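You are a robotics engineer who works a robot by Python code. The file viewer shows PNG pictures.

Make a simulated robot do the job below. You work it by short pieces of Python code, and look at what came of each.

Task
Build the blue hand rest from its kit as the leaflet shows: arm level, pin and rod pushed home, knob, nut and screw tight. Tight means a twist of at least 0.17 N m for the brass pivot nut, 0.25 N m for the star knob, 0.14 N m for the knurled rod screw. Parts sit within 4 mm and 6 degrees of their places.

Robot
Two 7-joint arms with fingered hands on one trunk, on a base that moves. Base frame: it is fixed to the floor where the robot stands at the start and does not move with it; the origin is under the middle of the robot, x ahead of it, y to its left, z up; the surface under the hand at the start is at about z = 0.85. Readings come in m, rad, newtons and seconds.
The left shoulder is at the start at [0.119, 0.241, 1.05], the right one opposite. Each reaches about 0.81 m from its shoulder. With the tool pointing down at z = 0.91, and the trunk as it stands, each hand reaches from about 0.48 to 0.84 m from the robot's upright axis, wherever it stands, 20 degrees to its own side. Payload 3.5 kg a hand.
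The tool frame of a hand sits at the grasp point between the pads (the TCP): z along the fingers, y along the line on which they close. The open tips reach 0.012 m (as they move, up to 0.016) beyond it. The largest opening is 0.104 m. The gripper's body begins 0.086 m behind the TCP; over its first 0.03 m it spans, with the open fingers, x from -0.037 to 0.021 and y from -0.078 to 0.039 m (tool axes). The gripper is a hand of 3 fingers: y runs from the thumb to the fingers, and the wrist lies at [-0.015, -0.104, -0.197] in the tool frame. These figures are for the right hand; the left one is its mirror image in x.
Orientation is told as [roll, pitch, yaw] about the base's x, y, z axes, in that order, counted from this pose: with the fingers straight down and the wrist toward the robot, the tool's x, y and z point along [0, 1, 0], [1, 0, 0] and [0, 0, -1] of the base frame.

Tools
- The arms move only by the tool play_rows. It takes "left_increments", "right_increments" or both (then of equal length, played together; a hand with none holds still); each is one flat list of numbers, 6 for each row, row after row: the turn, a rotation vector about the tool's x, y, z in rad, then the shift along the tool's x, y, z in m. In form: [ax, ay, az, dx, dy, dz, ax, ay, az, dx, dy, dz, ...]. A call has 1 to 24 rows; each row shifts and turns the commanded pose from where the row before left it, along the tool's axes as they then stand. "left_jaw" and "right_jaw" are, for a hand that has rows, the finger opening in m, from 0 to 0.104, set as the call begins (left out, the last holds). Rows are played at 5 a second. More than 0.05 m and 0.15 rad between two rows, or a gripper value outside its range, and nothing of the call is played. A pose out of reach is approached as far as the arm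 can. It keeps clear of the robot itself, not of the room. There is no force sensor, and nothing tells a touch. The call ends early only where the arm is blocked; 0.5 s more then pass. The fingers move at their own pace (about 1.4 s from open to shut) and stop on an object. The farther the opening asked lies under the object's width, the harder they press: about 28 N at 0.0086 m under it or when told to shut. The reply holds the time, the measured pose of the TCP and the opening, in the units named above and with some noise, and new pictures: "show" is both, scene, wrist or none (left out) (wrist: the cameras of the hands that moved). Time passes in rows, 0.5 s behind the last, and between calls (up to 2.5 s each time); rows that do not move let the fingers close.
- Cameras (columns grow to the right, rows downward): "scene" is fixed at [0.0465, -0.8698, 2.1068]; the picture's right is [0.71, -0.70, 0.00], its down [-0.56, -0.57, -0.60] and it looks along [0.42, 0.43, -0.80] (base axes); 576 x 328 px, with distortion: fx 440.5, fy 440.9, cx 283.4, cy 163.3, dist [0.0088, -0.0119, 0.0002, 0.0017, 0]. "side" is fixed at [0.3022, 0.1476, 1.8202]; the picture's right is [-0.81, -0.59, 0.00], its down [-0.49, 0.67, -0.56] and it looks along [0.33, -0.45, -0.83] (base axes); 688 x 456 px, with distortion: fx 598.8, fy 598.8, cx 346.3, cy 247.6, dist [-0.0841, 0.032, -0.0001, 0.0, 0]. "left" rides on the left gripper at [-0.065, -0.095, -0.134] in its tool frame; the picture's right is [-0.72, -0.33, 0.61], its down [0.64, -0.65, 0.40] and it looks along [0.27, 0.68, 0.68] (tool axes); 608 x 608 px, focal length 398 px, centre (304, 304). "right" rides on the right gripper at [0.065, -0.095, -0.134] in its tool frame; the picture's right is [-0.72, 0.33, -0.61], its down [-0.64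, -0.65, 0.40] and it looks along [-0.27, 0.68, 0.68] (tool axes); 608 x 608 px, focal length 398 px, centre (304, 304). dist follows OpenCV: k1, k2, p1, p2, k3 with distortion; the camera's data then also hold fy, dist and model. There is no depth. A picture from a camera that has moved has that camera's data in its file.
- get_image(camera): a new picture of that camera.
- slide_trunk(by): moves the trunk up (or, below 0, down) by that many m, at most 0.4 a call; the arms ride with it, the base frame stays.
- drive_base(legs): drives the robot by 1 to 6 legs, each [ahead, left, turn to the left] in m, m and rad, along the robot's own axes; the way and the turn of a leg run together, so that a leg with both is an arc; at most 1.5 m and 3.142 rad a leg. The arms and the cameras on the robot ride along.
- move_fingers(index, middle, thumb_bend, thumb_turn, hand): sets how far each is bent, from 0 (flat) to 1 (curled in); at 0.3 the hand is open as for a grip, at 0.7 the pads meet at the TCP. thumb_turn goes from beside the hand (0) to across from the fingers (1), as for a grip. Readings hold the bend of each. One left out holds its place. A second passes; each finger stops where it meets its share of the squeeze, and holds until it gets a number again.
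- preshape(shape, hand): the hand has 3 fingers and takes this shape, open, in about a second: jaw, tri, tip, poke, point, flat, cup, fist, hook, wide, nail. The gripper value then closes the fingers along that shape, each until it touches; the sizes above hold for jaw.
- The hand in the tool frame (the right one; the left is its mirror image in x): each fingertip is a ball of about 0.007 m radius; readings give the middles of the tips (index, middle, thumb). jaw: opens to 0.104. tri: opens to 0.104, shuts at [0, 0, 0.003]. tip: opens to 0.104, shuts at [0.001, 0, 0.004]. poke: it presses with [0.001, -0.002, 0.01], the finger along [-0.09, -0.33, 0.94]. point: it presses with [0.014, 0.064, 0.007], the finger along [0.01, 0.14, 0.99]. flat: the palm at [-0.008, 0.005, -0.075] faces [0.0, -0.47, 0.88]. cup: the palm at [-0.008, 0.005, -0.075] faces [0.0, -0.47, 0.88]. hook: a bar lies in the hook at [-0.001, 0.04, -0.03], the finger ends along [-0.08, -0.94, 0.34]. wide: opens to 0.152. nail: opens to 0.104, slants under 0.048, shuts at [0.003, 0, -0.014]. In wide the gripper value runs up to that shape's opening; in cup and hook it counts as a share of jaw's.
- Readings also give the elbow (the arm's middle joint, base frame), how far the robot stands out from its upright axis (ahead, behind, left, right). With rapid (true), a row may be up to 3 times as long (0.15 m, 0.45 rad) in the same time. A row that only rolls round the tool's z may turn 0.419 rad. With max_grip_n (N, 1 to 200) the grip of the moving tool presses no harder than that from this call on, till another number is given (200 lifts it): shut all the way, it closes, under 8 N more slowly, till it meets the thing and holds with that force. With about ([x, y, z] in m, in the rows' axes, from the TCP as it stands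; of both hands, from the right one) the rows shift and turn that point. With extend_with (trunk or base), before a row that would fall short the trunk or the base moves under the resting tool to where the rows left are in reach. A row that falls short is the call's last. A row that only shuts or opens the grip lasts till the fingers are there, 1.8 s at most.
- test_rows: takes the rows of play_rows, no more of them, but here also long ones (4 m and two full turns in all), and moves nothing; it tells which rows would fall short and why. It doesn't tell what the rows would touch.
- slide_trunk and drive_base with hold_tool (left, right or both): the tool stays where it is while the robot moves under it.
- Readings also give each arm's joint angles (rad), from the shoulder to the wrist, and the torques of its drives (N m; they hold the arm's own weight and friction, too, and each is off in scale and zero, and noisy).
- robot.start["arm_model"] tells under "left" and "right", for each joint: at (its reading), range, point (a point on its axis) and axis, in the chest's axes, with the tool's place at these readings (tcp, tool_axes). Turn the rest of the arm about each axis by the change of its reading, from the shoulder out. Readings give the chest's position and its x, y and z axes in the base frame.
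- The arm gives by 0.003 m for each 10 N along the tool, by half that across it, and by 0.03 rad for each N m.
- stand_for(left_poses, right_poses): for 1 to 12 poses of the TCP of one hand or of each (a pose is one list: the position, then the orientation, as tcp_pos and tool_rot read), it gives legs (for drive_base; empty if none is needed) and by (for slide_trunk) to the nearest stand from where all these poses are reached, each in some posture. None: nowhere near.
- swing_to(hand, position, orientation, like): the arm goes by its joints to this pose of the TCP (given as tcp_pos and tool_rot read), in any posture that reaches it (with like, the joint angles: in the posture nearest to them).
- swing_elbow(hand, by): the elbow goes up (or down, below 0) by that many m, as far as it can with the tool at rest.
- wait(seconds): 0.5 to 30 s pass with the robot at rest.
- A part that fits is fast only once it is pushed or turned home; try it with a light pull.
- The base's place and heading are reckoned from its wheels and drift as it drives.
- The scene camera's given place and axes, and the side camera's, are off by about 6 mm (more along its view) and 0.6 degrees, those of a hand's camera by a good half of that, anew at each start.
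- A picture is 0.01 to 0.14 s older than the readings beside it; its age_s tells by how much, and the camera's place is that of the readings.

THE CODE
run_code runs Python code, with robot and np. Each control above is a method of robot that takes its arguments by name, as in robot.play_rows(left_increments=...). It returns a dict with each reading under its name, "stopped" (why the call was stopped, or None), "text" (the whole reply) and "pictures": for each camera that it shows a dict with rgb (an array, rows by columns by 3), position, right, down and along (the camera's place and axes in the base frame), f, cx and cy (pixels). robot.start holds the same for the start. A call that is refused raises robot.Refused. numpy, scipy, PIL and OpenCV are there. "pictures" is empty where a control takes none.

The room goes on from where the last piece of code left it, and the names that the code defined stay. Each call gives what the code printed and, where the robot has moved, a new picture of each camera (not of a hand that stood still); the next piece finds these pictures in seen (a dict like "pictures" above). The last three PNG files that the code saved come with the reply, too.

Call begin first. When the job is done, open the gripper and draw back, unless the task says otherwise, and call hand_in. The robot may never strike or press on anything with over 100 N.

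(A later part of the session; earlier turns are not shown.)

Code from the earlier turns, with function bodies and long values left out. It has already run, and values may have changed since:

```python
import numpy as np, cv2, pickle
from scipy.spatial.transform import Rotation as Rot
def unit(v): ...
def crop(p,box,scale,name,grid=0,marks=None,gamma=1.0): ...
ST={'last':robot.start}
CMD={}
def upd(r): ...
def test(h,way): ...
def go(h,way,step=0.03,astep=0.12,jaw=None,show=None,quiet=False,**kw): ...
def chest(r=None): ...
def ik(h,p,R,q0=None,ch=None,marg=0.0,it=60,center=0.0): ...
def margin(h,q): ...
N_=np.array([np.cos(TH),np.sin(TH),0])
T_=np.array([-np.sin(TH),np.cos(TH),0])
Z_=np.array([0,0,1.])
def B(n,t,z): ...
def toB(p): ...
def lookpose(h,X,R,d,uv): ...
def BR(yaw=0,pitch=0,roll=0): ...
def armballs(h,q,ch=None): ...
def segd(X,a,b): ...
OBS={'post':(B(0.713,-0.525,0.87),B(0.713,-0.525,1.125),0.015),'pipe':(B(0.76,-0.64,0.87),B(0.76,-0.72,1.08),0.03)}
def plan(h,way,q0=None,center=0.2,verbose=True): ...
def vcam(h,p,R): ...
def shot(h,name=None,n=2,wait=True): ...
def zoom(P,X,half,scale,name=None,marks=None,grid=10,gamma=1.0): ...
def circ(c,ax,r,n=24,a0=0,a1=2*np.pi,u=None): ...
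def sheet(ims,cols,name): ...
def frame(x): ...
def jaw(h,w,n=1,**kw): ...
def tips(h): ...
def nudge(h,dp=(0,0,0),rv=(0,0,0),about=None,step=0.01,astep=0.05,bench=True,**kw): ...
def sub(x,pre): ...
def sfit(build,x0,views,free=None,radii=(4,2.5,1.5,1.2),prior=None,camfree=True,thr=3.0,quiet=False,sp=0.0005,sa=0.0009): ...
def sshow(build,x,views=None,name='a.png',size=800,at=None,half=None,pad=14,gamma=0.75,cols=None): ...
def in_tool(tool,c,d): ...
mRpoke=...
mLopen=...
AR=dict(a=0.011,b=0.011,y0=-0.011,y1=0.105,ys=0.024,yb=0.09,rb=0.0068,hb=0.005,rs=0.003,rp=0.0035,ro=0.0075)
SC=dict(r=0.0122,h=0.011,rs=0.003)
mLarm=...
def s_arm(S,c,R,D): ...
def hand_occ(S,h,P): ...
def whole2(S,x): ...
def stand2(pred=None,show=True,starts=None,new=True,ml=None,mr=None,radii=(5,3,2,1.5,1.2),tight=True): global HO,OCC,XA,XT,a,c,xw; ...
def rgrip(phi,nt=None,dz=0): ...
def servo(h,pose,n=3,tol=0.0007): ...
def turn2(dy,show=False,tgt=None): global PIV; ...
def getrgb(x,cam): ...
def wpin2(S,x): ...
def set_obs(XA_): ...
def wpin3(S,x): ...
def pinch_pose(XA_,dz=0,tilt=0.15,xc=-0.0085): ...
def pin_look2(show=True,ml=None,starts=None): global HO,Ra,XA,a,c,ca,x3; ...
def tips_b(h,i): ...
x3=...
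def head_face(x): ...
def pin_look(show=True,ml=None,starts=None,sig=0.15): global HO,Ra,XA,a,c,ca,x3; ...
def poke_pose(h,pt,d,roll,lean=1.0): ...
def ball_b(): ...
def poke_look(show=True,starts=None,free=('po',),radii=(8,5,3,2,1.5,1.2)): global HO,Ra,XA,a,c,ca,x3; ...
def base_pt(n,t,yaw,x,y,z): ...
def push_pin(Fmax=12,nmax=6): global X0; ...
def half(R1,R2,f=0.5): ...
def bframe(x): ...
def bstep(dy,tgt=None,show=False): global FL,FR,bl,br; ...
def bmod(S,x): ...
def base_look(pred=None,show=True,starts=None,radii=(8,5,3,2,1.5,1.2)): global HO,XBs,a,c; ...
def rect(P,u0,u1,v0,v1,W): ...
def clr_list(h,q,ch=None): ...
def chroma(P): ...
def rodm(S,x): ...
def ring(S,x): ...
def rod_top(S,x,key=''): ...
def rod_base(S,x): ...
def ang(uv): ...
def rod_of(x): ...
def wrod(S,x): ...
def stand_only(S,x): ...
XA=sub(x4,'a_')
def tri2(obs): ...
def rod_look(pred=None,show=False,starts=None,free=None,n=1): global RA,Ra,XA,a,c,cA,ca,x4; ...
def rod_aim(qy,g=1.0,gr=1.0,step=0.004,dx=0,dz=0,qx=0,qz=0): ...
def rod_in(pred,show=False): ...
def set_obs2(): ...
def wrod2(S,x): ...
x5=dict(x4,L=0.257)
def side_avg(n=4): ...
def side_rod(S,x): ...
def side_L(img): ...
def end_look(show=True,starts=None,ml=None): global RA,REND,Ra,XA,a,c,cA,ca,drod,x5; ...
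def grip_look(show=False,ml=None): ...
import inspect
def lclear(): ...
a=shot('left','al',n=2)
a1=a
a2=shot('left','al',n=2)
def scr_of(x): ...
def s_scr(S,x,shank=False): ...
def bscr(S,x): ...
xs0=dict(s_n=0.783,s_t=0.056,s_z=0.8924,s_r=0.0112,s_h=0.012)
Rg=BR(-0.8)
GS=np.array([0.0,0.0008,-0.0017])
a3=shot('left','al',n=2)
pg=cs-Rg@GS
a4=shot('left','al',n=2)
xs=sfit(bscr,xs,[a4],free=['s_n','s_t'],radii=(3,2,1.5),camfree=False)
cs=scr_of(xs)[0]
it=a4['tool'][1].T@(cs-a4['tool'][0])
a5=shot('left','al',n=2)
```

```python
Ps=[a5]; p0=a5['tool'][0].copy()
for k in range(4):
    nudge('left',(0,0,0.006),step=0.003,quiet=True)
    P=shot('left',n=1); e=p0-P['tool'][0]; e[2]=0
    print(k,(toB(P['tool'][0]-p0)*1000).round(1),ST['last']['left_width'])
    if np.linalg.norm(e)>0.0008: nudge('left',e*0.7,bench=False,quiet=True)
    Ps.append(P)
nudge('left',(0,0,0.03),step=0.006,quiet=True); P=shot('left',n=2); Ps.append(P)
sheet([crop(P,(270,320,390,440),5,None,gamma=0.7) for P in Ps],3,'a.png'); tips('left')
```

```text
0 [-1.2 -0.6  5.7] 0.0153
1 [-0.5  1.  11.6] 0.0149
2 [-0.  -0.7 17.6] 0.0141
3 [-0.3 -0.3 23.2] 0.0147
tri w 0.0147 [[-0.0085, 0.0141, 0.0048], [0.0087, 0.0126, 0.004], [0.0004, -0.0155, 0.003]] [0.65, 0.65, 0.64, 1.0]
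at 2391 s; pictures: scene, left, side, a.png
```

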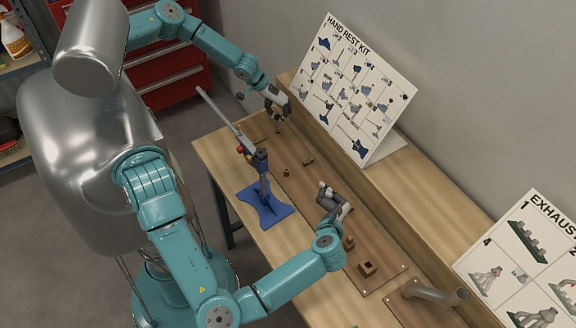

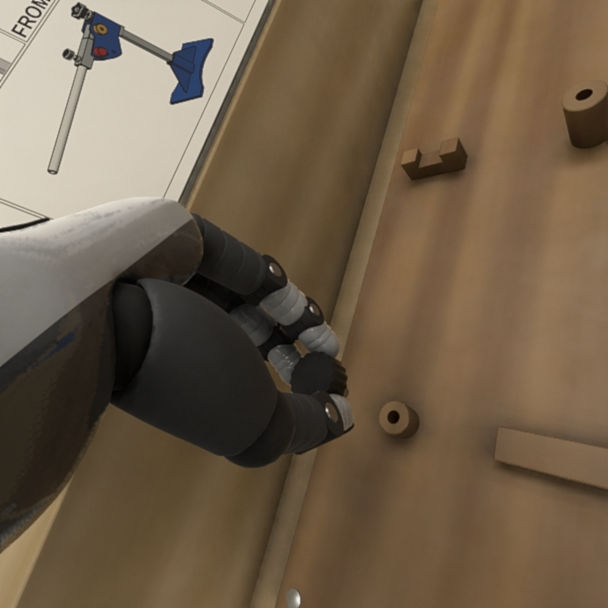

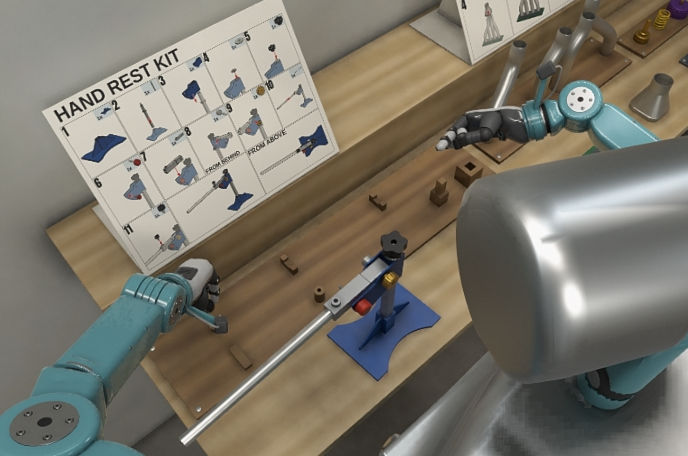

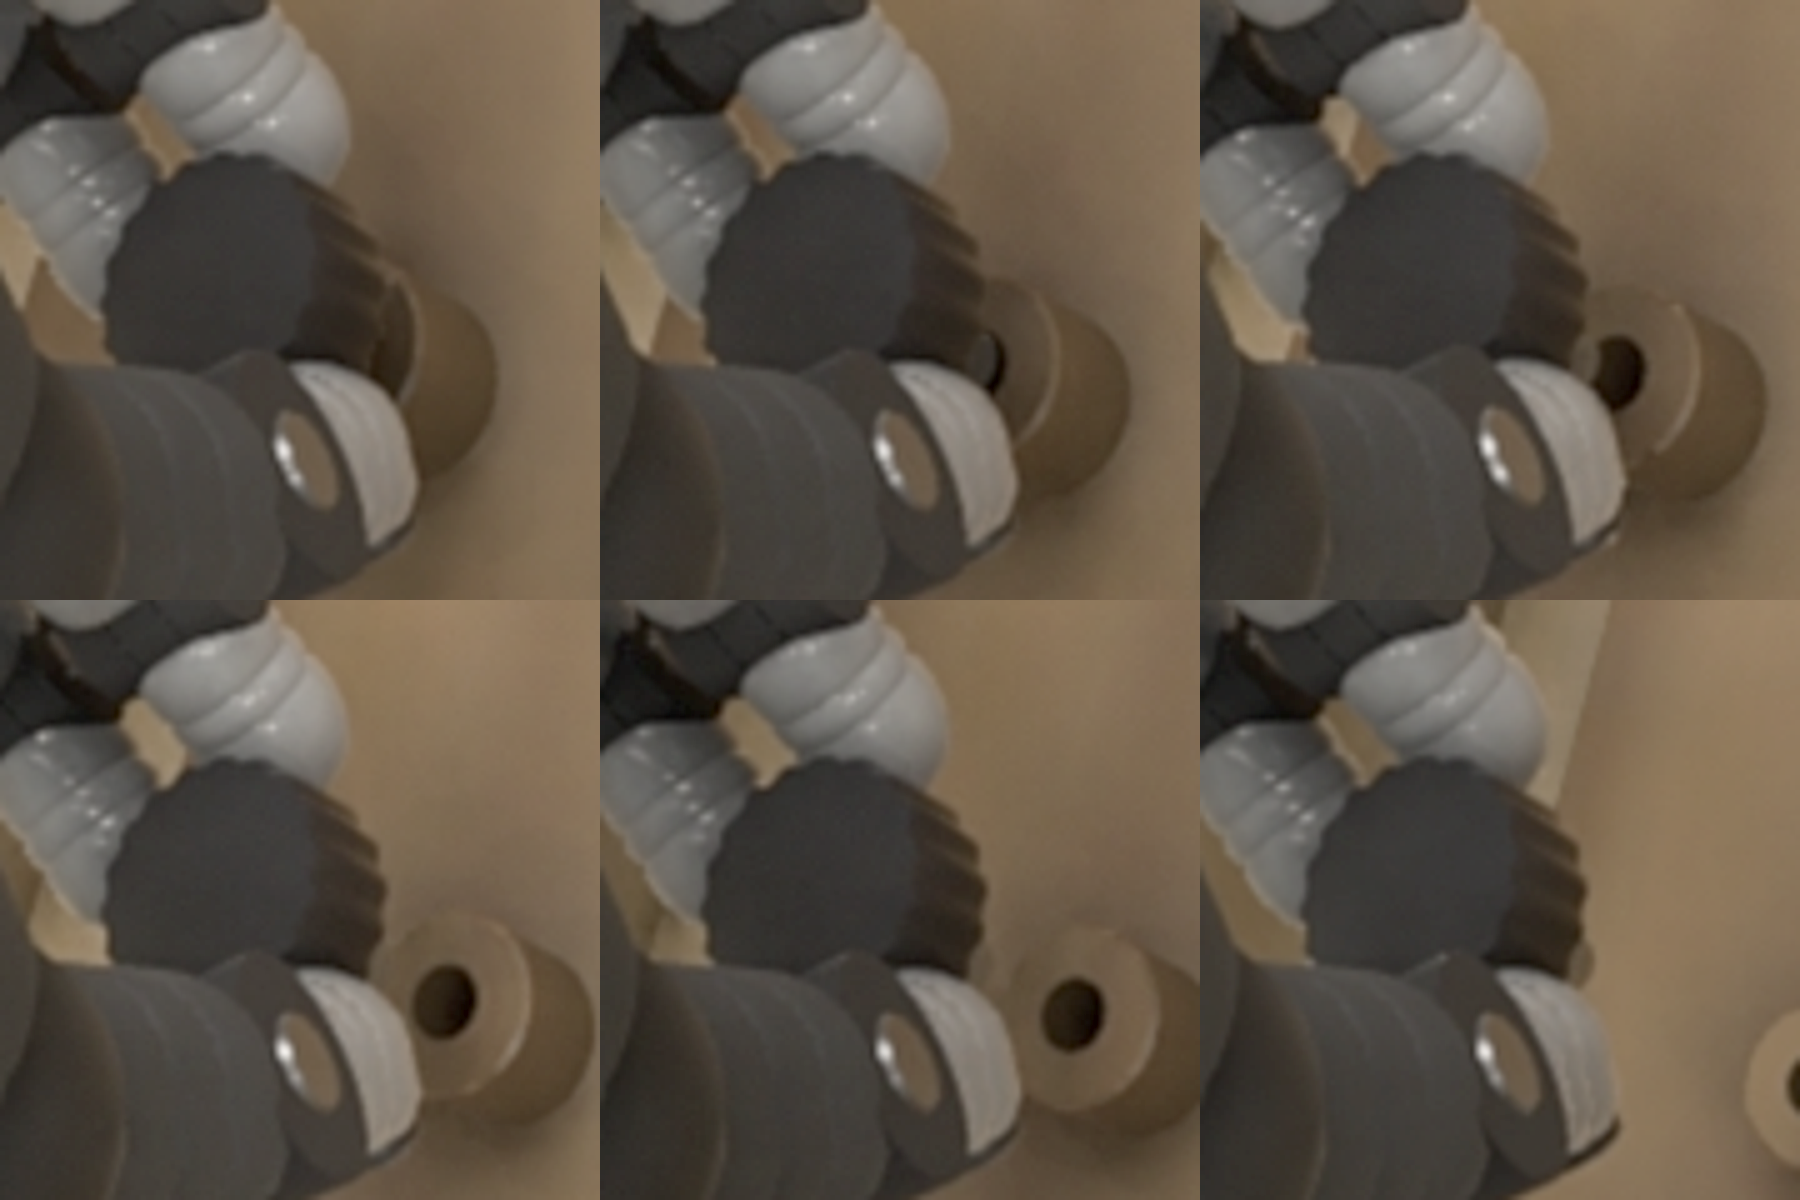

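```python
PsPick=Ps
way=[(B(0.78,0.055,1.02),BR(-0.8)),(B(0.745,0.05,1.12),BR(-0.7)),(B(0.71,0.02,1.18),BR(-0.3))]
plan('left',way); go('left',way,step=0.02,astep=0.08); lclear(); tips('left')
r=upd(robot.drive_base(legs=[[-0.065,-0.02,0.0]])); print(r['stopped'],r['robot x, y, heading'],r['chest position'])
x,y,th=r['robot x, y, heading']; print(toB(np.array([x,y,0.])))
CMD['left']=shot('left',n=1)['tool']; CMD['right']=shot('right',n=1)['tool']
print(toB(CMD['left'][0]),toB(CMD['right'][0])); tips('left')
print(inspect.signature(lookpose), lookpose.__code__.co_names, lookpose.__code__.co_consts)
```

```text
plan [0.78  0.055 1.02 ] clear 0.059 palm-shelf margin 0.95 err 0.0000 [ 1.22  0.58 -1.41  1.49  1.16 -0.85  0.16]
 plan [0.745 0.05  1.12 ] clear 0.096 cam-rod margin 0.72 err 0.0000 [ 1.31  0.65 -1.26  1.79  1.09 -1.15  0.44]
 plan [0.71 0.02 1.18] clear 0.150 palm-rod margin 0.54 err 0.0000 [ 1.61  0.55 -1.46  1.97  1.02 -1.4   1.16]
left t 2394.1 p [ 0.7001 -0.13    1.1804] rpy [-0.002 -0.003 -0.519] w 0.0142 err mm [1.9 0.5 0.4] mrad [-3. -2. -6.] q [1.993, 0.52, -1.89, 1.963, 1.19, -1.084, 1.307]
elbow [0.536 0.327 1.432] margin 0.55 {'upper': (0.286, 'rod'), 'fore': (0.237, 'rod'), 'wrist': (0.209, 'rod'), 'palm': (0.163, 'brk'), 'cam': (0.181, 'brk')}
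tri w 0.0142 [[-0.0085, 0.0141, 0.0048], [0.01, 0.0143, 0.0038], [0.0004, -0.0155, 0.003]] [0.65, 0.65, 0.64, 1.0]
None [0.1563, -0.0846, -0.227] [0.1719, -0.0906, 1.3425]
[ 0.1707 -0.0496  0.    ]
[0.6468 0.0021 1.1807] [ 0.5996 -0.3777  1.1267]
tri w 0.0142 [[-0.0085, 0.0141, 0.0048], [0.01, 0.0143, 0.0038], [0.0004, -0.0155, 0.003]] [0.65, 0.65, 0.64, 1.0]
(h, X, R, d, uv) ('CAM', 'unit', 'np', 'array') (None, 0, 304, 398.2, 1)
at 2397 s; pictures: scene, right, left, side
```

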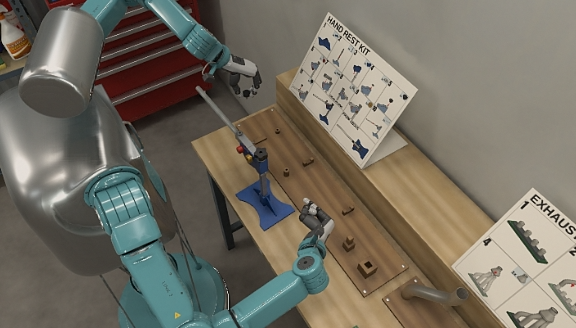

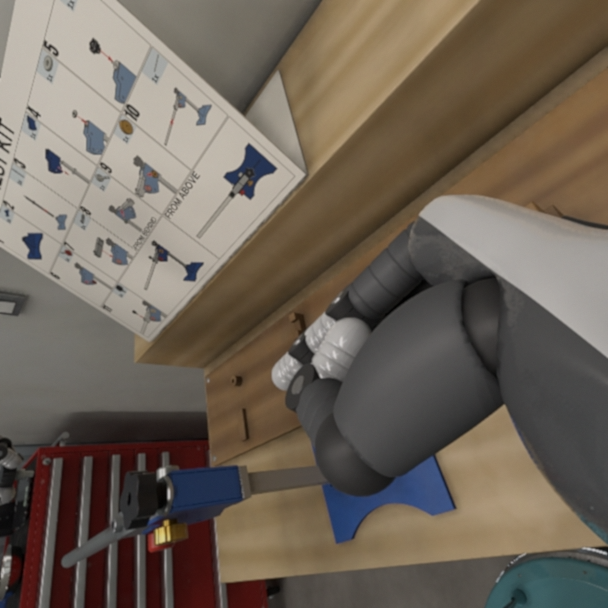

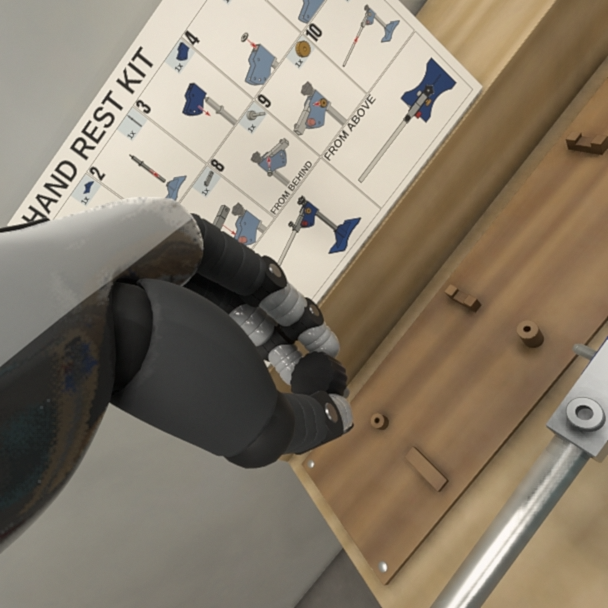

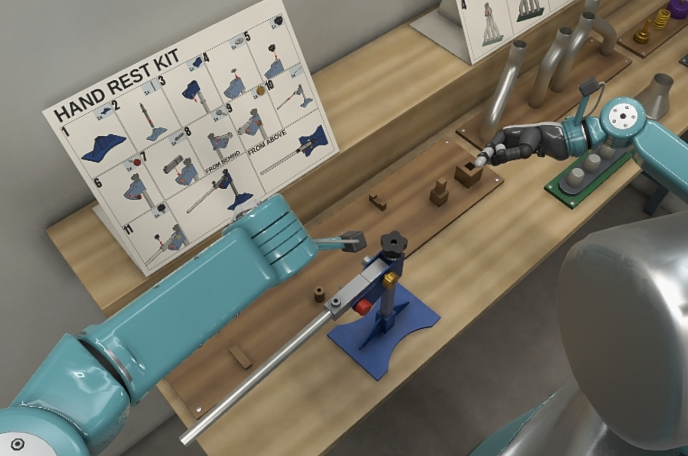

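```python
set_obs2()
OBS['leaf']=(B(0.865,0.12,1.01),B(0.865,-0.25,1.01),0.005); OBS['leaf2']=(B(0.90,0.12,1.10),B(0.90,-0.25,1.10),0.005)
ca,Ra=frame(XA); boss=ca+Ra@[0,0.1171,0.003]; print(toB(boss))
o=lookpose('right',boss,BR(0),0.15,(200,150)); print(o)
rng=np.random.default_rng(1)
qr=np.array(ST['last']['right_joint angles']); ch=chest()
ql,e=ik('left',boss+Z_*0.03,BR(0),np.array(ST['last']['left_joint angles']))
LB=armballs('left',ql)+[(boss+Z_*0.05,0.03,'t'),(boss+Z_*0.09+N_*0.04,0.035,'k'),(boss+Z_*0.09-N_*0.04,0.035,'k')]
def handballs(p,R,h):
    return [(p,0.012),(p+R@[0,0.01,-0.03],0.025),(p+R@[0,-0.01,-0.06],0.045)]
cands=[]
R0_=CMD['right'][1]
for i in range(6000):
    R=Rot.from_rotvec(rng.normal(size=3)*0.7).as_matrix()@R0_
    uv=[(150,150),(150,300),(200,420),(300,110),(180,220)][rng.integers(5)]; d_=rng.uniform(0.10,0.17)
    o=lookpose('right',boss+Z_*0.006,R,d_,uv); p=o[0] if isinstance(o,tuple) else o
    cp=vcam('right',p,R)['position']; v=cp-boss; el=np.arcsin(v[2]/np.linalg.norm(v))
    if not(0.1<el<0.42): continue
    vb=toB(v); az=np.arctan2(vb[1],vb[0])
    if abs(ang(az+np.pi/2) if False else np.angle(np.exp(1j*(az+np.pi/2))))<0.45: continue
    m=min(segd(b,A_,B_)-rb-rr for b,rb in handballs(p,R,'right')+[(cp,0.03)] for k,(A_,B_,rr) in OBS.items())
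    if m<0.025: continue
    q,e=ik('right',p,R,qr,ch,center=0.1)
    if e>1e-3: continue
    RBs=[(b,rb) for b,rb,_ in armballs('right',q)]+handballs(p,R,'right')
    m2=min(np.linalg.norm(b-l)-rb-rl for b,rb in RBs for l,rl,_ in LB)
    cl=min(v_[0] for v_ in clr_list('right',q).values())
    cands.append((min(m,m2,cl),margin('right',q),d_,el,az,uv,p,R,np.abs(q-qr).max(),Rot.from_matrix(R@R0_.T).magnitude()))
    if len(cands)>150: break
good=[c_ for c_ in cands if c_[0]>0.025 and c_[1]>0.25]
good.sort(key=lambda c_:c_[9])
for c_ in good[:25]: print(np.round(c_[:5],3),c_[5],toB(c_[6]).round(3),toB(c_[7][:,2]).round(2),np.round(c_[8:],2))
```

```text
[ 0.5833 -0.0541  1.0972]
[ 0.5197 -0.2554  1.0613]
[ 0.028  0.31   0.166  0.391 -3.064] (150, 150) [ 0.522 -0.019  1.025] [ 0.54  0.78 -0.31] [2.52 0.55]
[ 0.035  0.34   0.162  0.271 -2.279] (150, 150) [ 0.491 -0.006  1.102] [0.21 0.87 0.45] [1.15 0.81]
[ 0.034  0.412  0.167  0.241 -2.075] (150, 150) [ 0.481 -0.031  1.102] [0.02 0.88 0.47] [0.83 0.84]
[ 0.029  0.281  0.154  0.154 -2.715] (150, 150) [0.528 0.032 1.105] [0.53 0.63 0.57] [1.33 0.97]
[ 0.027  0.259  0.149  0.411 -2.365] (150, 150) [0.508 0.013 1.117] [0.42 0.82 0.39] [1.47 0.98]
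[0.03  0.253 0.168 0.319 2.712] (150, 150) [ 0.511 -0.096  1.04 ] [ 0.5   0.03 -0.87] [3.22 1.47]
at 2397 s; pictures: none, as the robot has not moved
```

```python
def evalview(R,d_,uv):
    p=lookpose('right',boss+Z_*0.008,R,d_,uv)
    cp=vcam('right',p,R)['position']; v=cp-boss; el=np.arcsin(v[2]/np.linalg.norm(v)); vb=toB(v); az=np.arctan2(vb[1],vb[0])
    if not(0.15<el<0.36) or az>-2.05 or az<-3.0: return None
    m=min(segd(b,A_,B_)-rb-rr for b,rb in handballs(p,R,'right')+[(cp,0.03)] for k,(A_,B_,rr) in OBS.items())
    if m<0.03: return None
    q,e=ik('right',p,R,qr,ch,center=0.1)
    if e>1e-3: return None
    RBs=[(b,rb) for b,rb,_ in armballs('right',q)]+handballs(p,R,'right')
    m2=min(np.linalg.norm(b-l)-rb-rl for b,rb in RBs for l,rl,_ in LB)
    cl=min(v_[0] for v_ in clr_list('right',q).values())
    return (min(m,m2,cl),margin('right',q),d_,el,az,uv,p,R,np.abs(q-qr).max(),Rot.from_matrix(R@R0_.T).magnitude(),q)
c2=[]
for i in range(900):
    Rb=good[rng.integers(1,3)][7]
    R=Rot.from_rotvec(rng.normal(size=3)*0.25).as_matrix()@Rb
    o=evalview(R,rng.uniform(0.15,0.19),[(110,120),(150,110),(100,200),(200,100),(300,100)][rng.integers(5)])
    if o: c2.append(o)
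c2=[c_ for c_ in c2 if c_[1]>0.3]; c2.sort(key=lambda c_:-c_[0])
for c_ in c2[:15]: print(np.round(c_[:5],3),c_[5],toB(c_[6]).round(3),toB(c_[7][:,2]).round(2),np.round(c_[8:10],2),c_[10].round(2))
```

```text
[ 0.062  0.321  0.187  0.178 -2.287] (110, 120) [ 0.461 -0.024  1.105] [0.16 0.84 0.52] [0.94 0.88] [-0.12  0.52 -0.67  2.19  1.37 -0.45  1.82]
[ 0.058  0.302  0.189  0.231 -2.353] (110, 120) [ 0.463 -0.028  1.073] [0.08 0.95 0.31] [0.94 0.55] [-0.18  0.47 -0.59  2.21  1.05 -0.59  1.79]
[ 0.057  0.372  0.189  0.17  -2.703] (110, 120) [0.483 0.006 1.056] [0.35 0.9  0.27] [1.49 0.47] [-0.42  0.07 -0.56  2.14  0.49 -0.46  1.75]
[ 0.057  0.312  0.188  0.238 -2.567] (150, 110) [0.474 0.003 1.091] [0.28 0.87 0.41] [1.23 0.63] [-0.34  0.19 -0.58  2.2   0.75 -0.5   1.84]
[ 0.057  0.362  0.189  0.177 -2.383] (150, 110) [ 0.465 -0.016  1.096] [0.13 0.86 0.49] [0.85 0.7 ] [-0.17  0.45 -0.67  2.15  1.29 -0.39  1.61]
[ 0.057  0.348  0.186  0.175 -2.159] (110, 120) [ 0.459 -0.038  1.114] [0.1  0.82 0.56] [0.82 0.98] [-0.09  0.55 -0.61  2.17  1.64 -0.59  1.71]
[ 0.057  0.426  0.184  0.158 -2.704] (150, 110) [0.49  0.024 1.112] [0.44 0.68 0.59] [1.18 0.9 ] [-0.39  0.02 -0.65  2.09  0.8  -0.25  1.81]
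[ 0.056  0.303  0.184  0.238 -2.337] (110, 120) [ 0.464 -0.023  1.081] [0.1  0.93 0.35] [0.97 0.63] [-0.16  0.46 -0.6   2.21  1.07 -0.59  1.85]
[ 0.055  0.32   0.184  0.234 -2.341] (150, 110) [ 0.468 -0.015  1.106] [0.15 0.86 0.49] [0.94 0.77] [-0.15  0.45 -0.64  2.19  1.2  -0.47  1.82]
[ 0.055  0.316  0.183  0.23  -2.377] (150, 110) [ 0.47  -0.01   1.109] [0.19 0.84 0.51] [0.98 0.8 ] [-0.19  0.39 -0.63  2.2   1.13 -0.46  1.87]
[ 0.055  0.308  0.188  0.266 -2.879] (110, 120) [ 0.492 -0.005  1.033] [ 0.45  0.89 -0.04] [2.07 0.37] [-0.48 -0.05 -0.58  2.21 -0.09 -0.64  1.87]
[ 0.052  0.393  0.188  0.17  -2.618] (150, 110) [0.48  0.004 1.072] [0.25 0.9  0.37] [1.2 0.5] [-0.33  0.19 -0.59  2.12  0.78 -0.39  1.64]
[ 0.052  0.317  0.179  0.25  -2.559] (150, 110) [0.484 0.012 1.111] [0.36 0.79 0.5 ] [1.22 0.82] [-0.34  0.12 -0.59  2.2   0.76 -0.49  1.97]
[ 0.051  0.337  0.182  0.243 -2.613] (150, 110) [0.482 0.009 1.083] [0.29 0.88 0.37] [1.33 0.57] [-0.34  0.14 -0.58  2.18  0.65 -0.51  1.83]
[ 0.051  0.305  0.177  0.271 -2.473] (150, 110) [0.479 0.003 1.102] [0.25 0.86 0.44] [1.13 0.72] [-0.26  0.24 -0.59  2.21  0.85 -0.56  1.95]
at 2397 s; pictures: none, as the robot has not moved
```

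```python
cv=c2[4]; pv,Rv=cv[6],cv[7]
p0_,R0_=CMD['right']
way=[(B(0.48,-0.33,1.12),half(R0_,Rv,0.3)),(B(0.445,-0.2,1.105),half(R0_,Rv,0.7)),(B(0.45,-0.08,1.10),Rv),(pv,Rv)]
prev=(p0_,R0_)
for w in way:
    for f in (0.33,0.66,1):
        p=prev[0]+(w[0]-prev[0])*f; R=half(prev[1],w[1],f)
        print(toB(p).round(3),'%.3f'%min(segd(b,A_,B_)-rb-rr for b,rb in handballs(p,R,'right') for k,(A_,B_,rr) in OBS.items()),end=' | ')
    prev=w
print(); plan('right',way); tt=test('right',way); print(tt)
if tt.startswith('every row'):
    go('right',way)
    print(clr_list('right',np.array(ST['last']['right_joint angles'])))
tips('left')
```

```text
[ 0.56  -0.362  1.124] 0.154 | [ 0.521 -0.346  1.122] 0.149 | [ 0.48 -0.33  1.12] 0.153 | [ 0.468 -0.287  1.115] 0.127 | [ 0.457 -0.244  1.11 ] 0.108 | [ 0.445 -0.2    1.105] 0.095 | [ 0.447 -0.16   1.103] 0.084 | [ 0.448 -0.121  1.102] 0.078 | [ 0.45 -0.08  1.1 ] 0.075 | [ 0.455 -0.059  1.099] 0.069 | [ 0.46  -0.038  1.097] 0.063 | [ 0.465 -0.016  1.096] 0.057 | 
 plan [ 0.48 -0.33  1.12] clear 0.214 palm-knob margin 0.43 err 0.0000 [-0.42  0.5   0.58  2.08  1.85 -1.3   1.06]
 plan [ 0.445 -0.2    1.105] clear 0.147 palm-brk margin 0.24 err 0.0000 [-0.54  0.31  0.25  2.27  1.7  -1.11  1.19]
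 plan [ 0.45 -0.08  1.1 ] clear 0.108 palm-brk margin 0.23 err 0.0000 [-0.43  0.37 -0.28  2.23  1.54 -0.7   1.34]
 plan [ 0.465 -0.016  1.096] clear 0.085 cam-knob margin 0.31 err 0.0000 [-0.23  0.36 -0.57  2.15  1.3  -0.5   1.54]
every row is in reach
right fingertips at the last pose, as now bent (base frame): [[0.454, -0.111, 1.098], [0.428, -0.147, 1.072], [0.441, -0.15, 1.08]]
right t 2400.6 p [ 0.451  -0.1134  1.0945] rpy [2.41  0.849 0.332] w 0.0001 err mm [-0.5  0.4 -1.3] mrad [ 0.  1. -2.] q [-0.297, 0.267, -0.492, 2.147, 1.299, -0.6, 1.471]
{'upper': (0.358, 'knob'), 'fore': (0.135, 'brk'), 'wrist': (0.117, 'brk'), 'palm': (0.091, 'brk'), 'cam': (0.087, 'knob')}
tri w 0.0145 [[-0.0085, 0.0141, 0.0048], [0.0091, 0.0127, 0.0041], [0.0004, -0.0155, 0.003]] [0.65, 0.65, 0.63, 1.0]
at 2401 s; pictures: scene, right, side
```

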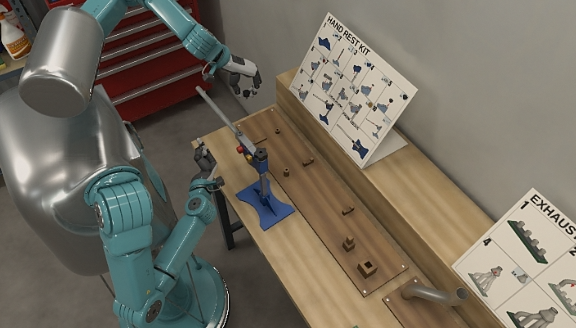

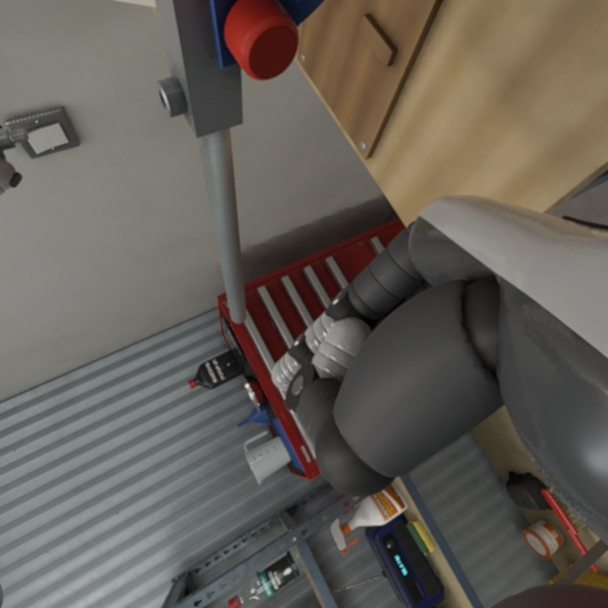

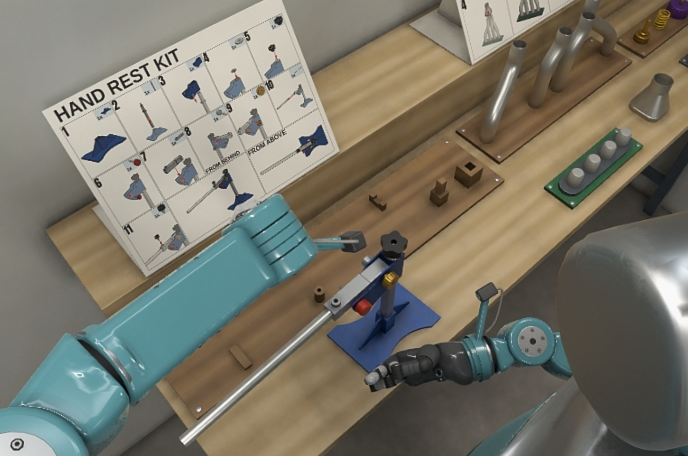

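```python
YI=-1.0
way=[(B(0.61,-0.03,1.175),BR(-0.7)),(B(0.5833,-0.0541,1.16),BR(YI)),(B(0.5833,-0.0541,1.14),BR(YI))]
plan('left',way); tt=test('left',way); print(tt)
if tt.startswith('every row'):
    go('left',way,step=0.015,astep=0.08); lclear(); tips('left')
a=shot('left','al',n=2); c=shot('right','ar',n=2,wait=False)
sheet([zoom(a,boss+Z_*0.015,70,6,gamma=0.7),zoom(c,boss+Z_*0.015,70,6,gamma=0.7)],2,'a.png')
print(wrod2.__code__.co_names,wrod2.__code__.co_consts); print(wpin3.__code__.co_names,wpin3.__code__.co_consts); print(x5); print(x3); print(XA)
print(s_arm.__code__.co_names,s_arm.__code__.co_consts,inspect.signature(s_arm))
```

```text
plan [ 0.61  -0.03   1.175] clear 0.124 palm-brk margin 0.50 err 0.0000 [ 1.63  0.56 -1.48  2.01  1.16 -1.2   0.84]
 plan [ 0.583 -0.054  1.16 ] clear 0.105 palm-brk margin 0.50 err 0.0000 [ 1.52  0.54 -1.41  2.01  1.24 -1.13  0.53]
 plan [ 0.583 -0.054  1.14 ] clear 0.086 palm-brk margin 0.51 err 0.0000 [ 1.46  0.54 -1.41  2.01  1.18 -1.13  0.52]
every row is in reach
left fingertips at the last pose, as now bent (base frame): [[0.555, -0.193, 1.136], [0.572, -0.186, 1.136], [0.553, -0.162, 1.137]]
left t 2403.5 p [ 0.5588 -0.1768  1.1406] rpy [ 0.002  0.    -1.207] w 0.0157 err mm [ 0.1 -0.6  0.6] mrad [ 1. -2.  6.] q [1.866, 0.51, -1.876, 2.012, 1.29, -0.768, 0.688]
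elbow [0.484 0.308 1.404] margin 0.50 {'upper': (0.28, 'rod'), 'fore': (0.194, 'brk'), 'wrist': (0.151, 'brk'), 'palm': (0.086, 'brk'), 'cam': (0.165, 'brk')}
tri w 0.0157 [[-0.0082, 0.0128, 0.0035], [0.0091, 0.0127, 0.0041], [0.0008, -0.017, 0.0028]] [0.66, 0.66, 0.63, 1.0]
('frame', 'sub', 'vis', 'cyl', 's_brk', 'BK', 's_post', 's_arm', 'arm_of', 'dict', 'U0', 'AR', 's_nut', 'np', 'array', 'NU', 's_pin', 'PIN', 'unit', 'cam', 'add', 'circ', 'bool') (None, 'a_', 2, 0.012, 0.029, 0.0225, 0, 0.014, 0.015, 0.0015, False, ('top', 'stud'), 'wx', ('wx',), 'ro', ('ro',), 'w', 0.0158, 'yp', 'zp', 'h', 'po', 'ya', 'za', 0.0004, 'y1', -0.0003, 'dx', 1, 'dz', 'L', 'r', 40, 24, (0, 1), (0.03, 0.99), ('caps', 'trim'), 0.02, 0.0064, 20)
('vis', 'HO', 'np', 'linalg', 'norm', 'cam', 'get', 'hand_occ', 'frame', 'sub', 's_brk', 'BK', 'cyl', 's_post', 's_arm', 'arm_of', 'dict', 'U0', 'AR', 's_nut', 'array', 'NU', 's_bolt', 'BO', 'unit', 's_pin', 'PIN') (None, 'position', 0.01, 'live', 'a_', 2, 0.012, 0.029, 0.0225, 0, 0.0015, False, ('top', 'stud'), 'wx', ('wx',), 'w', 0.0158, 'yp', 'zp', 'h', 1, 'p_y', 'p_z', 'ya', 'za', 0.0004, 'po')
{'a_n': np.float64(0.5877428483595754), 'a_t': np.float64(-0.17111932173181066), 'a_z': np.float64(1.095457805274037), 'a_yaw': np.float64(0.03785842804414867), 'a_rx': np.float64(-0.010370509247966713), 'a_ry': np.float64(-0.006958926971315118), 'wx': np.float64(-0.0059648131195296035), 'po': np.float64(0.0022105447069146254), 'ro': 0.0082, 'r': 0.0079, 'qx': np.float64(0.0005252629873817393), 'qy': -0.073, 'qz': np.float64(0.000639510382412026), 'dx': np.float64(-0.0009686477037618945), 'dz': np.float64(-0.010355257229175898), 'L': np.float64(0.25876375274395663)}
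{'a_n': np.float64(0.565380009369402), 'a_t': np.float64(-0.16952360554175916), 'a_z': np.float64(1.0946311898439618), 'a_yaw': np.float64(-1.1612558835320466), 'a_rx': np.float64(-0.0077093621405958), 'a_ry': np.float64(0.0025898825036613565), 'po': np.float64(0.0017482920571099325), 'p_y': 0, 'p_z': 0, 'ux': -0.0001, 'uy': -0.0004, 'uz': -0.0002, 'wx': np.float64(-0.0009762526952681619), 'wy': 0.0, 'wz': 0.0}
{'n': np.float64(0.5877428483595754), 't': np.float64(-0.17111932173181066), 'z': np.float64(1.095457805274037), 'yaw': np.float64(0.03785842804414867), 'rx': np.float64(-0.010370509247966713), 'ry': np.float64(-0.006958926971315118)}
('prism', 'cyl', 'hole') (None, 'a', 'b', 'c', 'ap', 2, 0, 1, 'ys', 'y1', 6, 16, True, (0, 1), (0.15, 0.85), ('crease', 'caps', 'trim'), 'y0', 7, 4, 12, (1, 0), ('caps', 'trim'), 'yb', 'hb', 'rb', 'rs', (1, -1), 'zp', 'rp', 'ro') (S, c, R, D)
at 2404 s; pictures: scene, left, side, a.png
```

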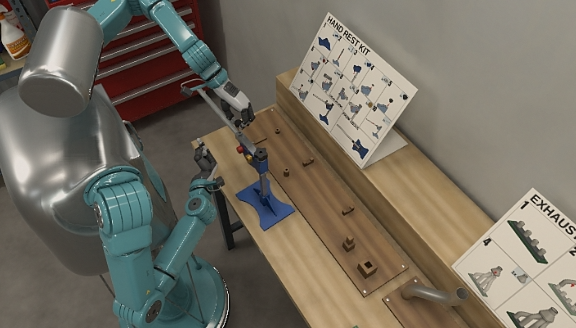

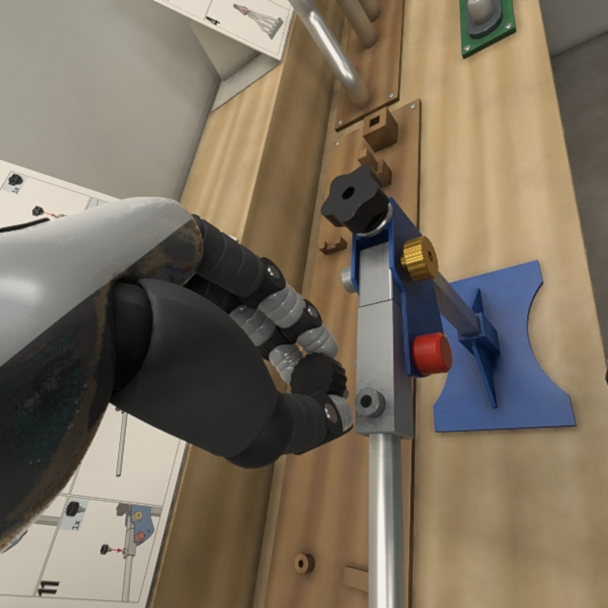

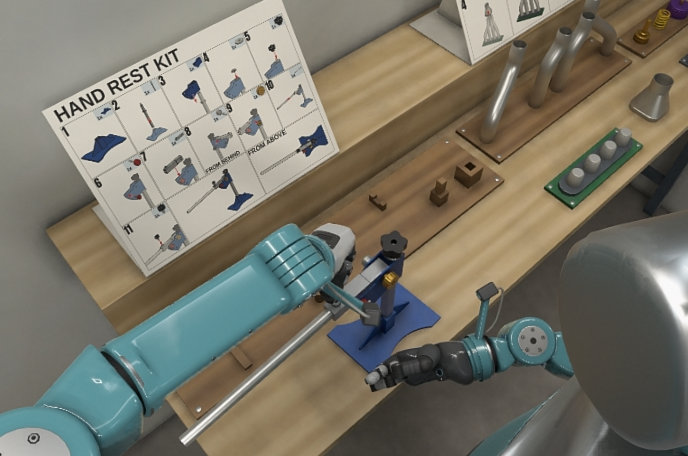

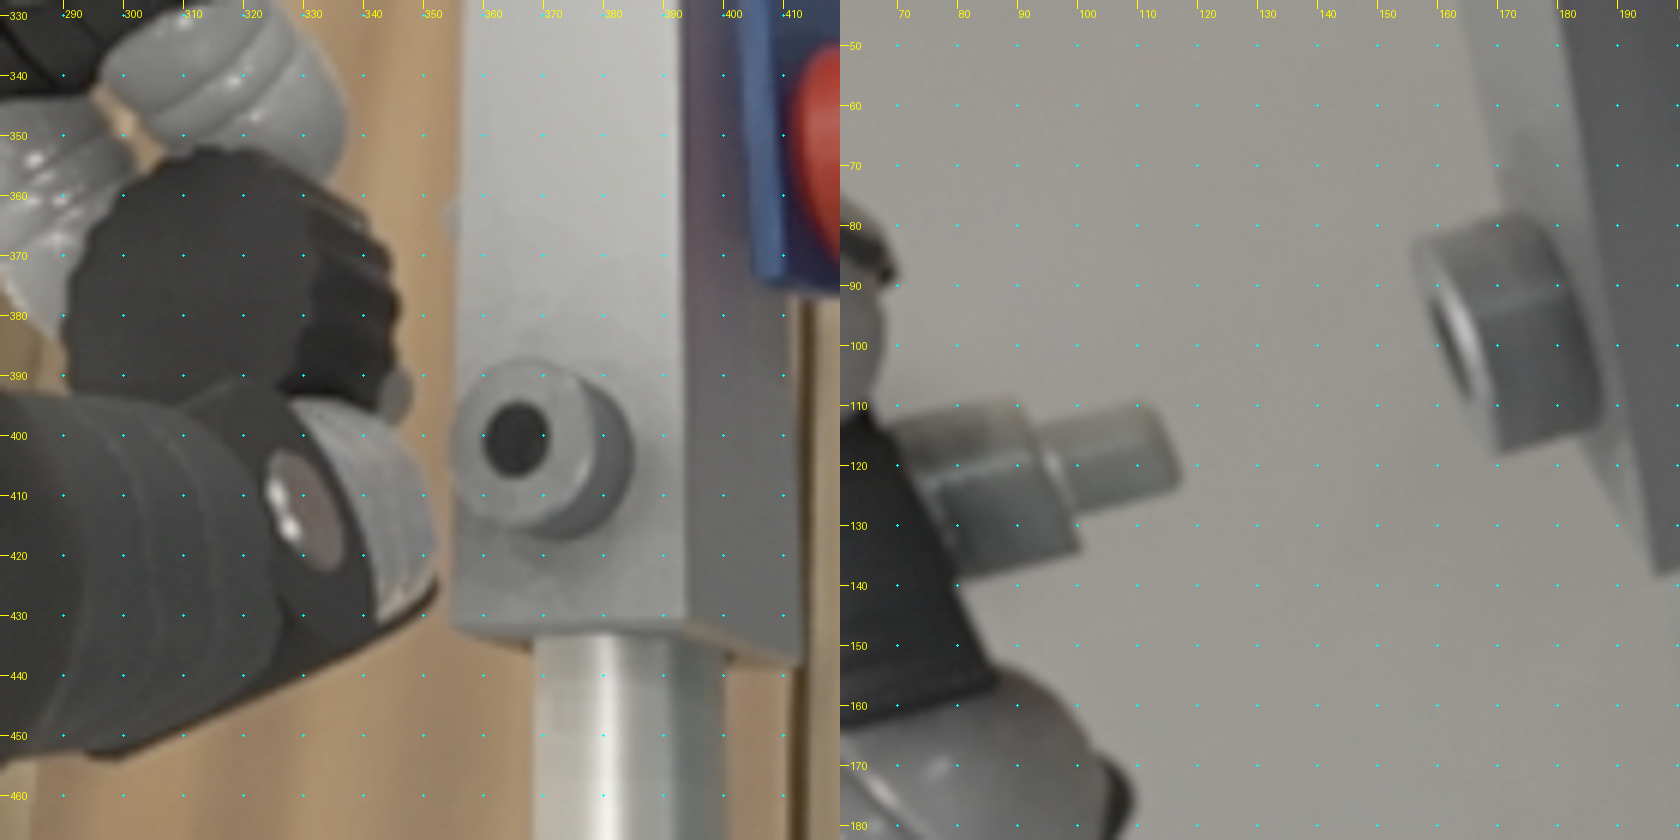

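```python
print(AR)
def s_scr2(S,x):
    c_,d=scr_of(x)
    S.cyl(c_,c_+d*x['s_h'],x['s_r'],nl=5,nc=28,crease=True)
    S.cyl(c_+d*x['s_h'],c_+d*(x['s_h']+x['s_hc']),x['s_rc'],nl=8,nc=16,caps=(0,1))
    S.cyl(c_+d*(x['s_h']+x['s_hc']),c_+d*(x['s_h']+x['s_hc']+x['s_L']),x['s_rs'],nl=8,nc=14,caps=(0,1))
def wscr(S,x):
    wrod2(S,x); s_scr2(S,x)
a['mask']=mLarm; c['mask']=mRpoke
cs=a['tool'][0]+a['tool'][1]@GS; cb=toB(cs)
x6=dict(x5); x6.update(s_n=cb[0],s_t=cb[1],s_z=cb[2],s_a=0.0,s_b=0.0,s_r=0.0112,s_h=0.011,s_hc=0.008,s_rc=0.005,s_L=0.0065,s_rs=0.0028)
AF6=['a_n','a_t','a_z','a_yaw','a_rx','a_ry']; SF6=['s_n','s_t','s_z','s_a','s_b']
x6=sfit(wscr,x6,[a,c],free=AF6+SF6+['po','dx','dz','s_h','s_hc','s_rc','s_L','s_rs'],radii=(8,5,3,2,1.5,1.2),prior={'s_h':(0.011,0.001),'s_hc':(0.008,0.001),'s_L':(0.0065,0.001),'s_rc':(0.005,0.0005),'s_rs':(0.0028,0.0003),'s_a':(0,0.05),'s_b':(0,0.05)},sp=0.001,sa=0.002)
sshow(wscr,x6,None,'a.png',size=900,at=boss+Z_*0.015,half=0.04)
```

```text
{'a': 0.011, 'b': 0.011, 'y0': np.float64(-0.010263495718548777), 'y1': np.float64(0.10045755235825043), 'ys': 0.0285, 'yb': np.float64(0.08703572344300513), 'rb': np.float64(0.006780906199362742), 'hb': np.float64(0.007950013379791687), 'rs': np.float64(0.003010065219490954), 'rp': np.float64(0.003658171972301453), 'ro': 0.0085, 'c': 0.0013, 'ap': 0.011, 'zp': 0.0004, 'ya': 0.0, 'ce': 0.0005}
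fit a_n=0.5884(0.8) a_t=-0.1723(0.8) a_z=1.0962(0.8) a_yaw=0.0383(1.9) a_rx=-0.0092(1.9) a_ry=-0.0015(2.0) s_n=0.5837(0.7) s_t=-0.0548(0.7) s_z=1.1447(0.7) s_a=0.0052(4.2) s_b=0.0130(4.2) po=0.0026(0.1) dx=-0.0029(1.9) dz=-0.0123(1.8) s_h=0.0106(0.1) s_hc=0.0080(0.1) s_rc=0.0049(0.0) s_L=0.0075(0.1) s_rs=0.0028(0.0) | used [345, 242] of [490, 511] rms 0.25
at 2404 s; pictures: a.png
```

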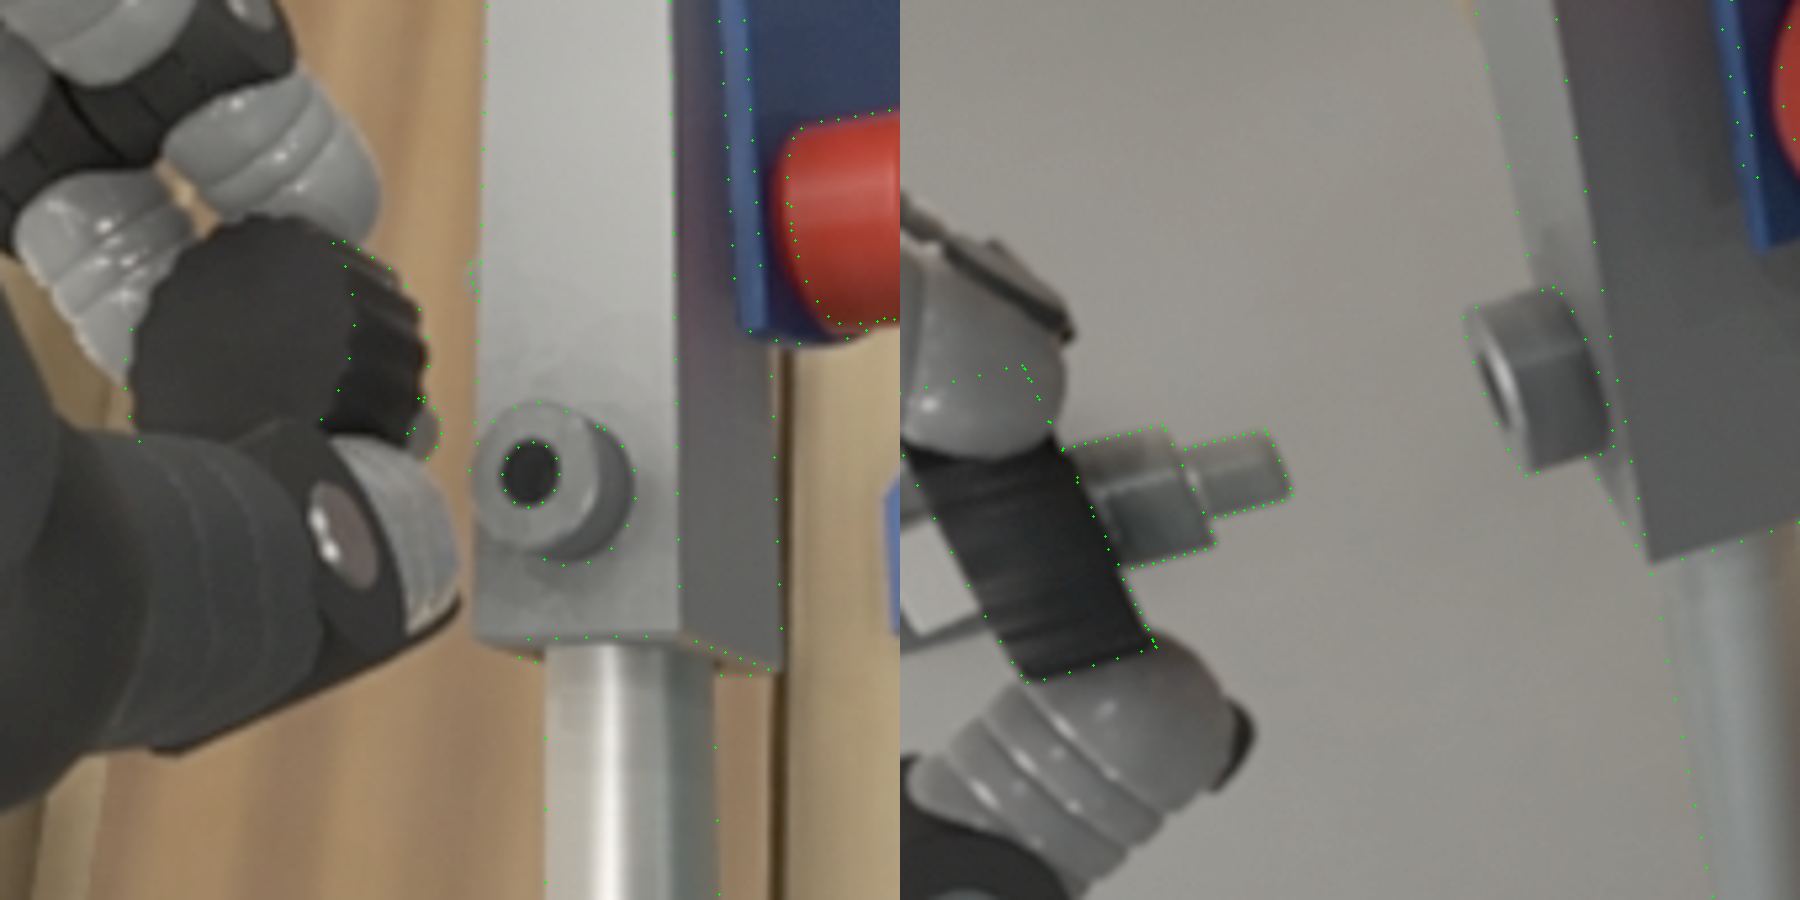

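```python
XA=sub(x6,'a_'); x5.update({k:x6[k] for k in x5})
SD={k:x6[k] for k in ('s_r','s_h','s_hc','s_rc','s_L','s_rs')}; SLEN=SD['s_h']+SD['s_hc']+SD['s_L']
def boss_of(x):
    c_,R=frame(dict(n=x['b_n'],t=x['b_t'],z=x['b_z'],yaw=XA['yaw'],rx=x.get('b_rx',-0.018),ry=x.get('b_ry',XA['ry']))); return c_,R
def wbs(S,x):
    c_,R=boss_of(x)
    S.cyl(c_,c_-R[:,2]*AR['hb'],x.get('b_r',AR['rb']),nl=8,nc=32,crease=True)
    e=circ(c_,R[:,2],x.get('b_rs',0.003),n=20); S.add(e)
    s_scr2(S,x)
ca,Ra=frame(XA); bb_=toB(ca+Ra@[0,0.1171,0.003])
x7=dict(b_n=bb_[0],b_t=bb_[1],b_z=bb_[2],b_r=AR['rb'],b_rs=0.003,**SD,**{k:x6[k] for k in SF6})
x7=sfit(wbs,x7,[a,c],free=['b_n','b_t','b_z','b_r','b_rs']+SF6,radii=(3,2,1.5,1.2),sp=0.001,sa=0.002)
def srel(x):
    cb_,Rb=boss_of(x); c_,d=scr_of(x); tip=Rb.T@(c_+d*SLEN-cb_); dd=Rb.T@d
    return tip,dd
tip,dd=srel(x7); print('tip mm',(tip*1000).round(2),'dir',dd.round(3))
SG=in_tool(a['tool'],*scr_of(x7)); print(SG)
sshow(wbs,x7,None,'a.png',size=900,at=boss+Z_*0.012,half=0.03)
```

```text
fit b_n=0.5842(0.8) b_t=-0.0558(0.8) b_z=1.0981(0.8) b_r=0.0068(0.0) b_rs=0.0031(0.1) s_n=0.5841(0.8) s_t=-0.0548(0.8) s_z=1.1441(0.8) s_a=0.0045(3.9) s_b=0.0119(4.1) | used [100, 154] of [147, 182] rms 0.24
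tip mm [ 0.09  0.98 19.85] dir [ 0.003  0.03  -1.   ]
(array([ 0.0006,  0.0004, -0.0031]), array([ 0.0098, -0.0077,  0.9999]))
at 2404 s; pictures: a.png
```

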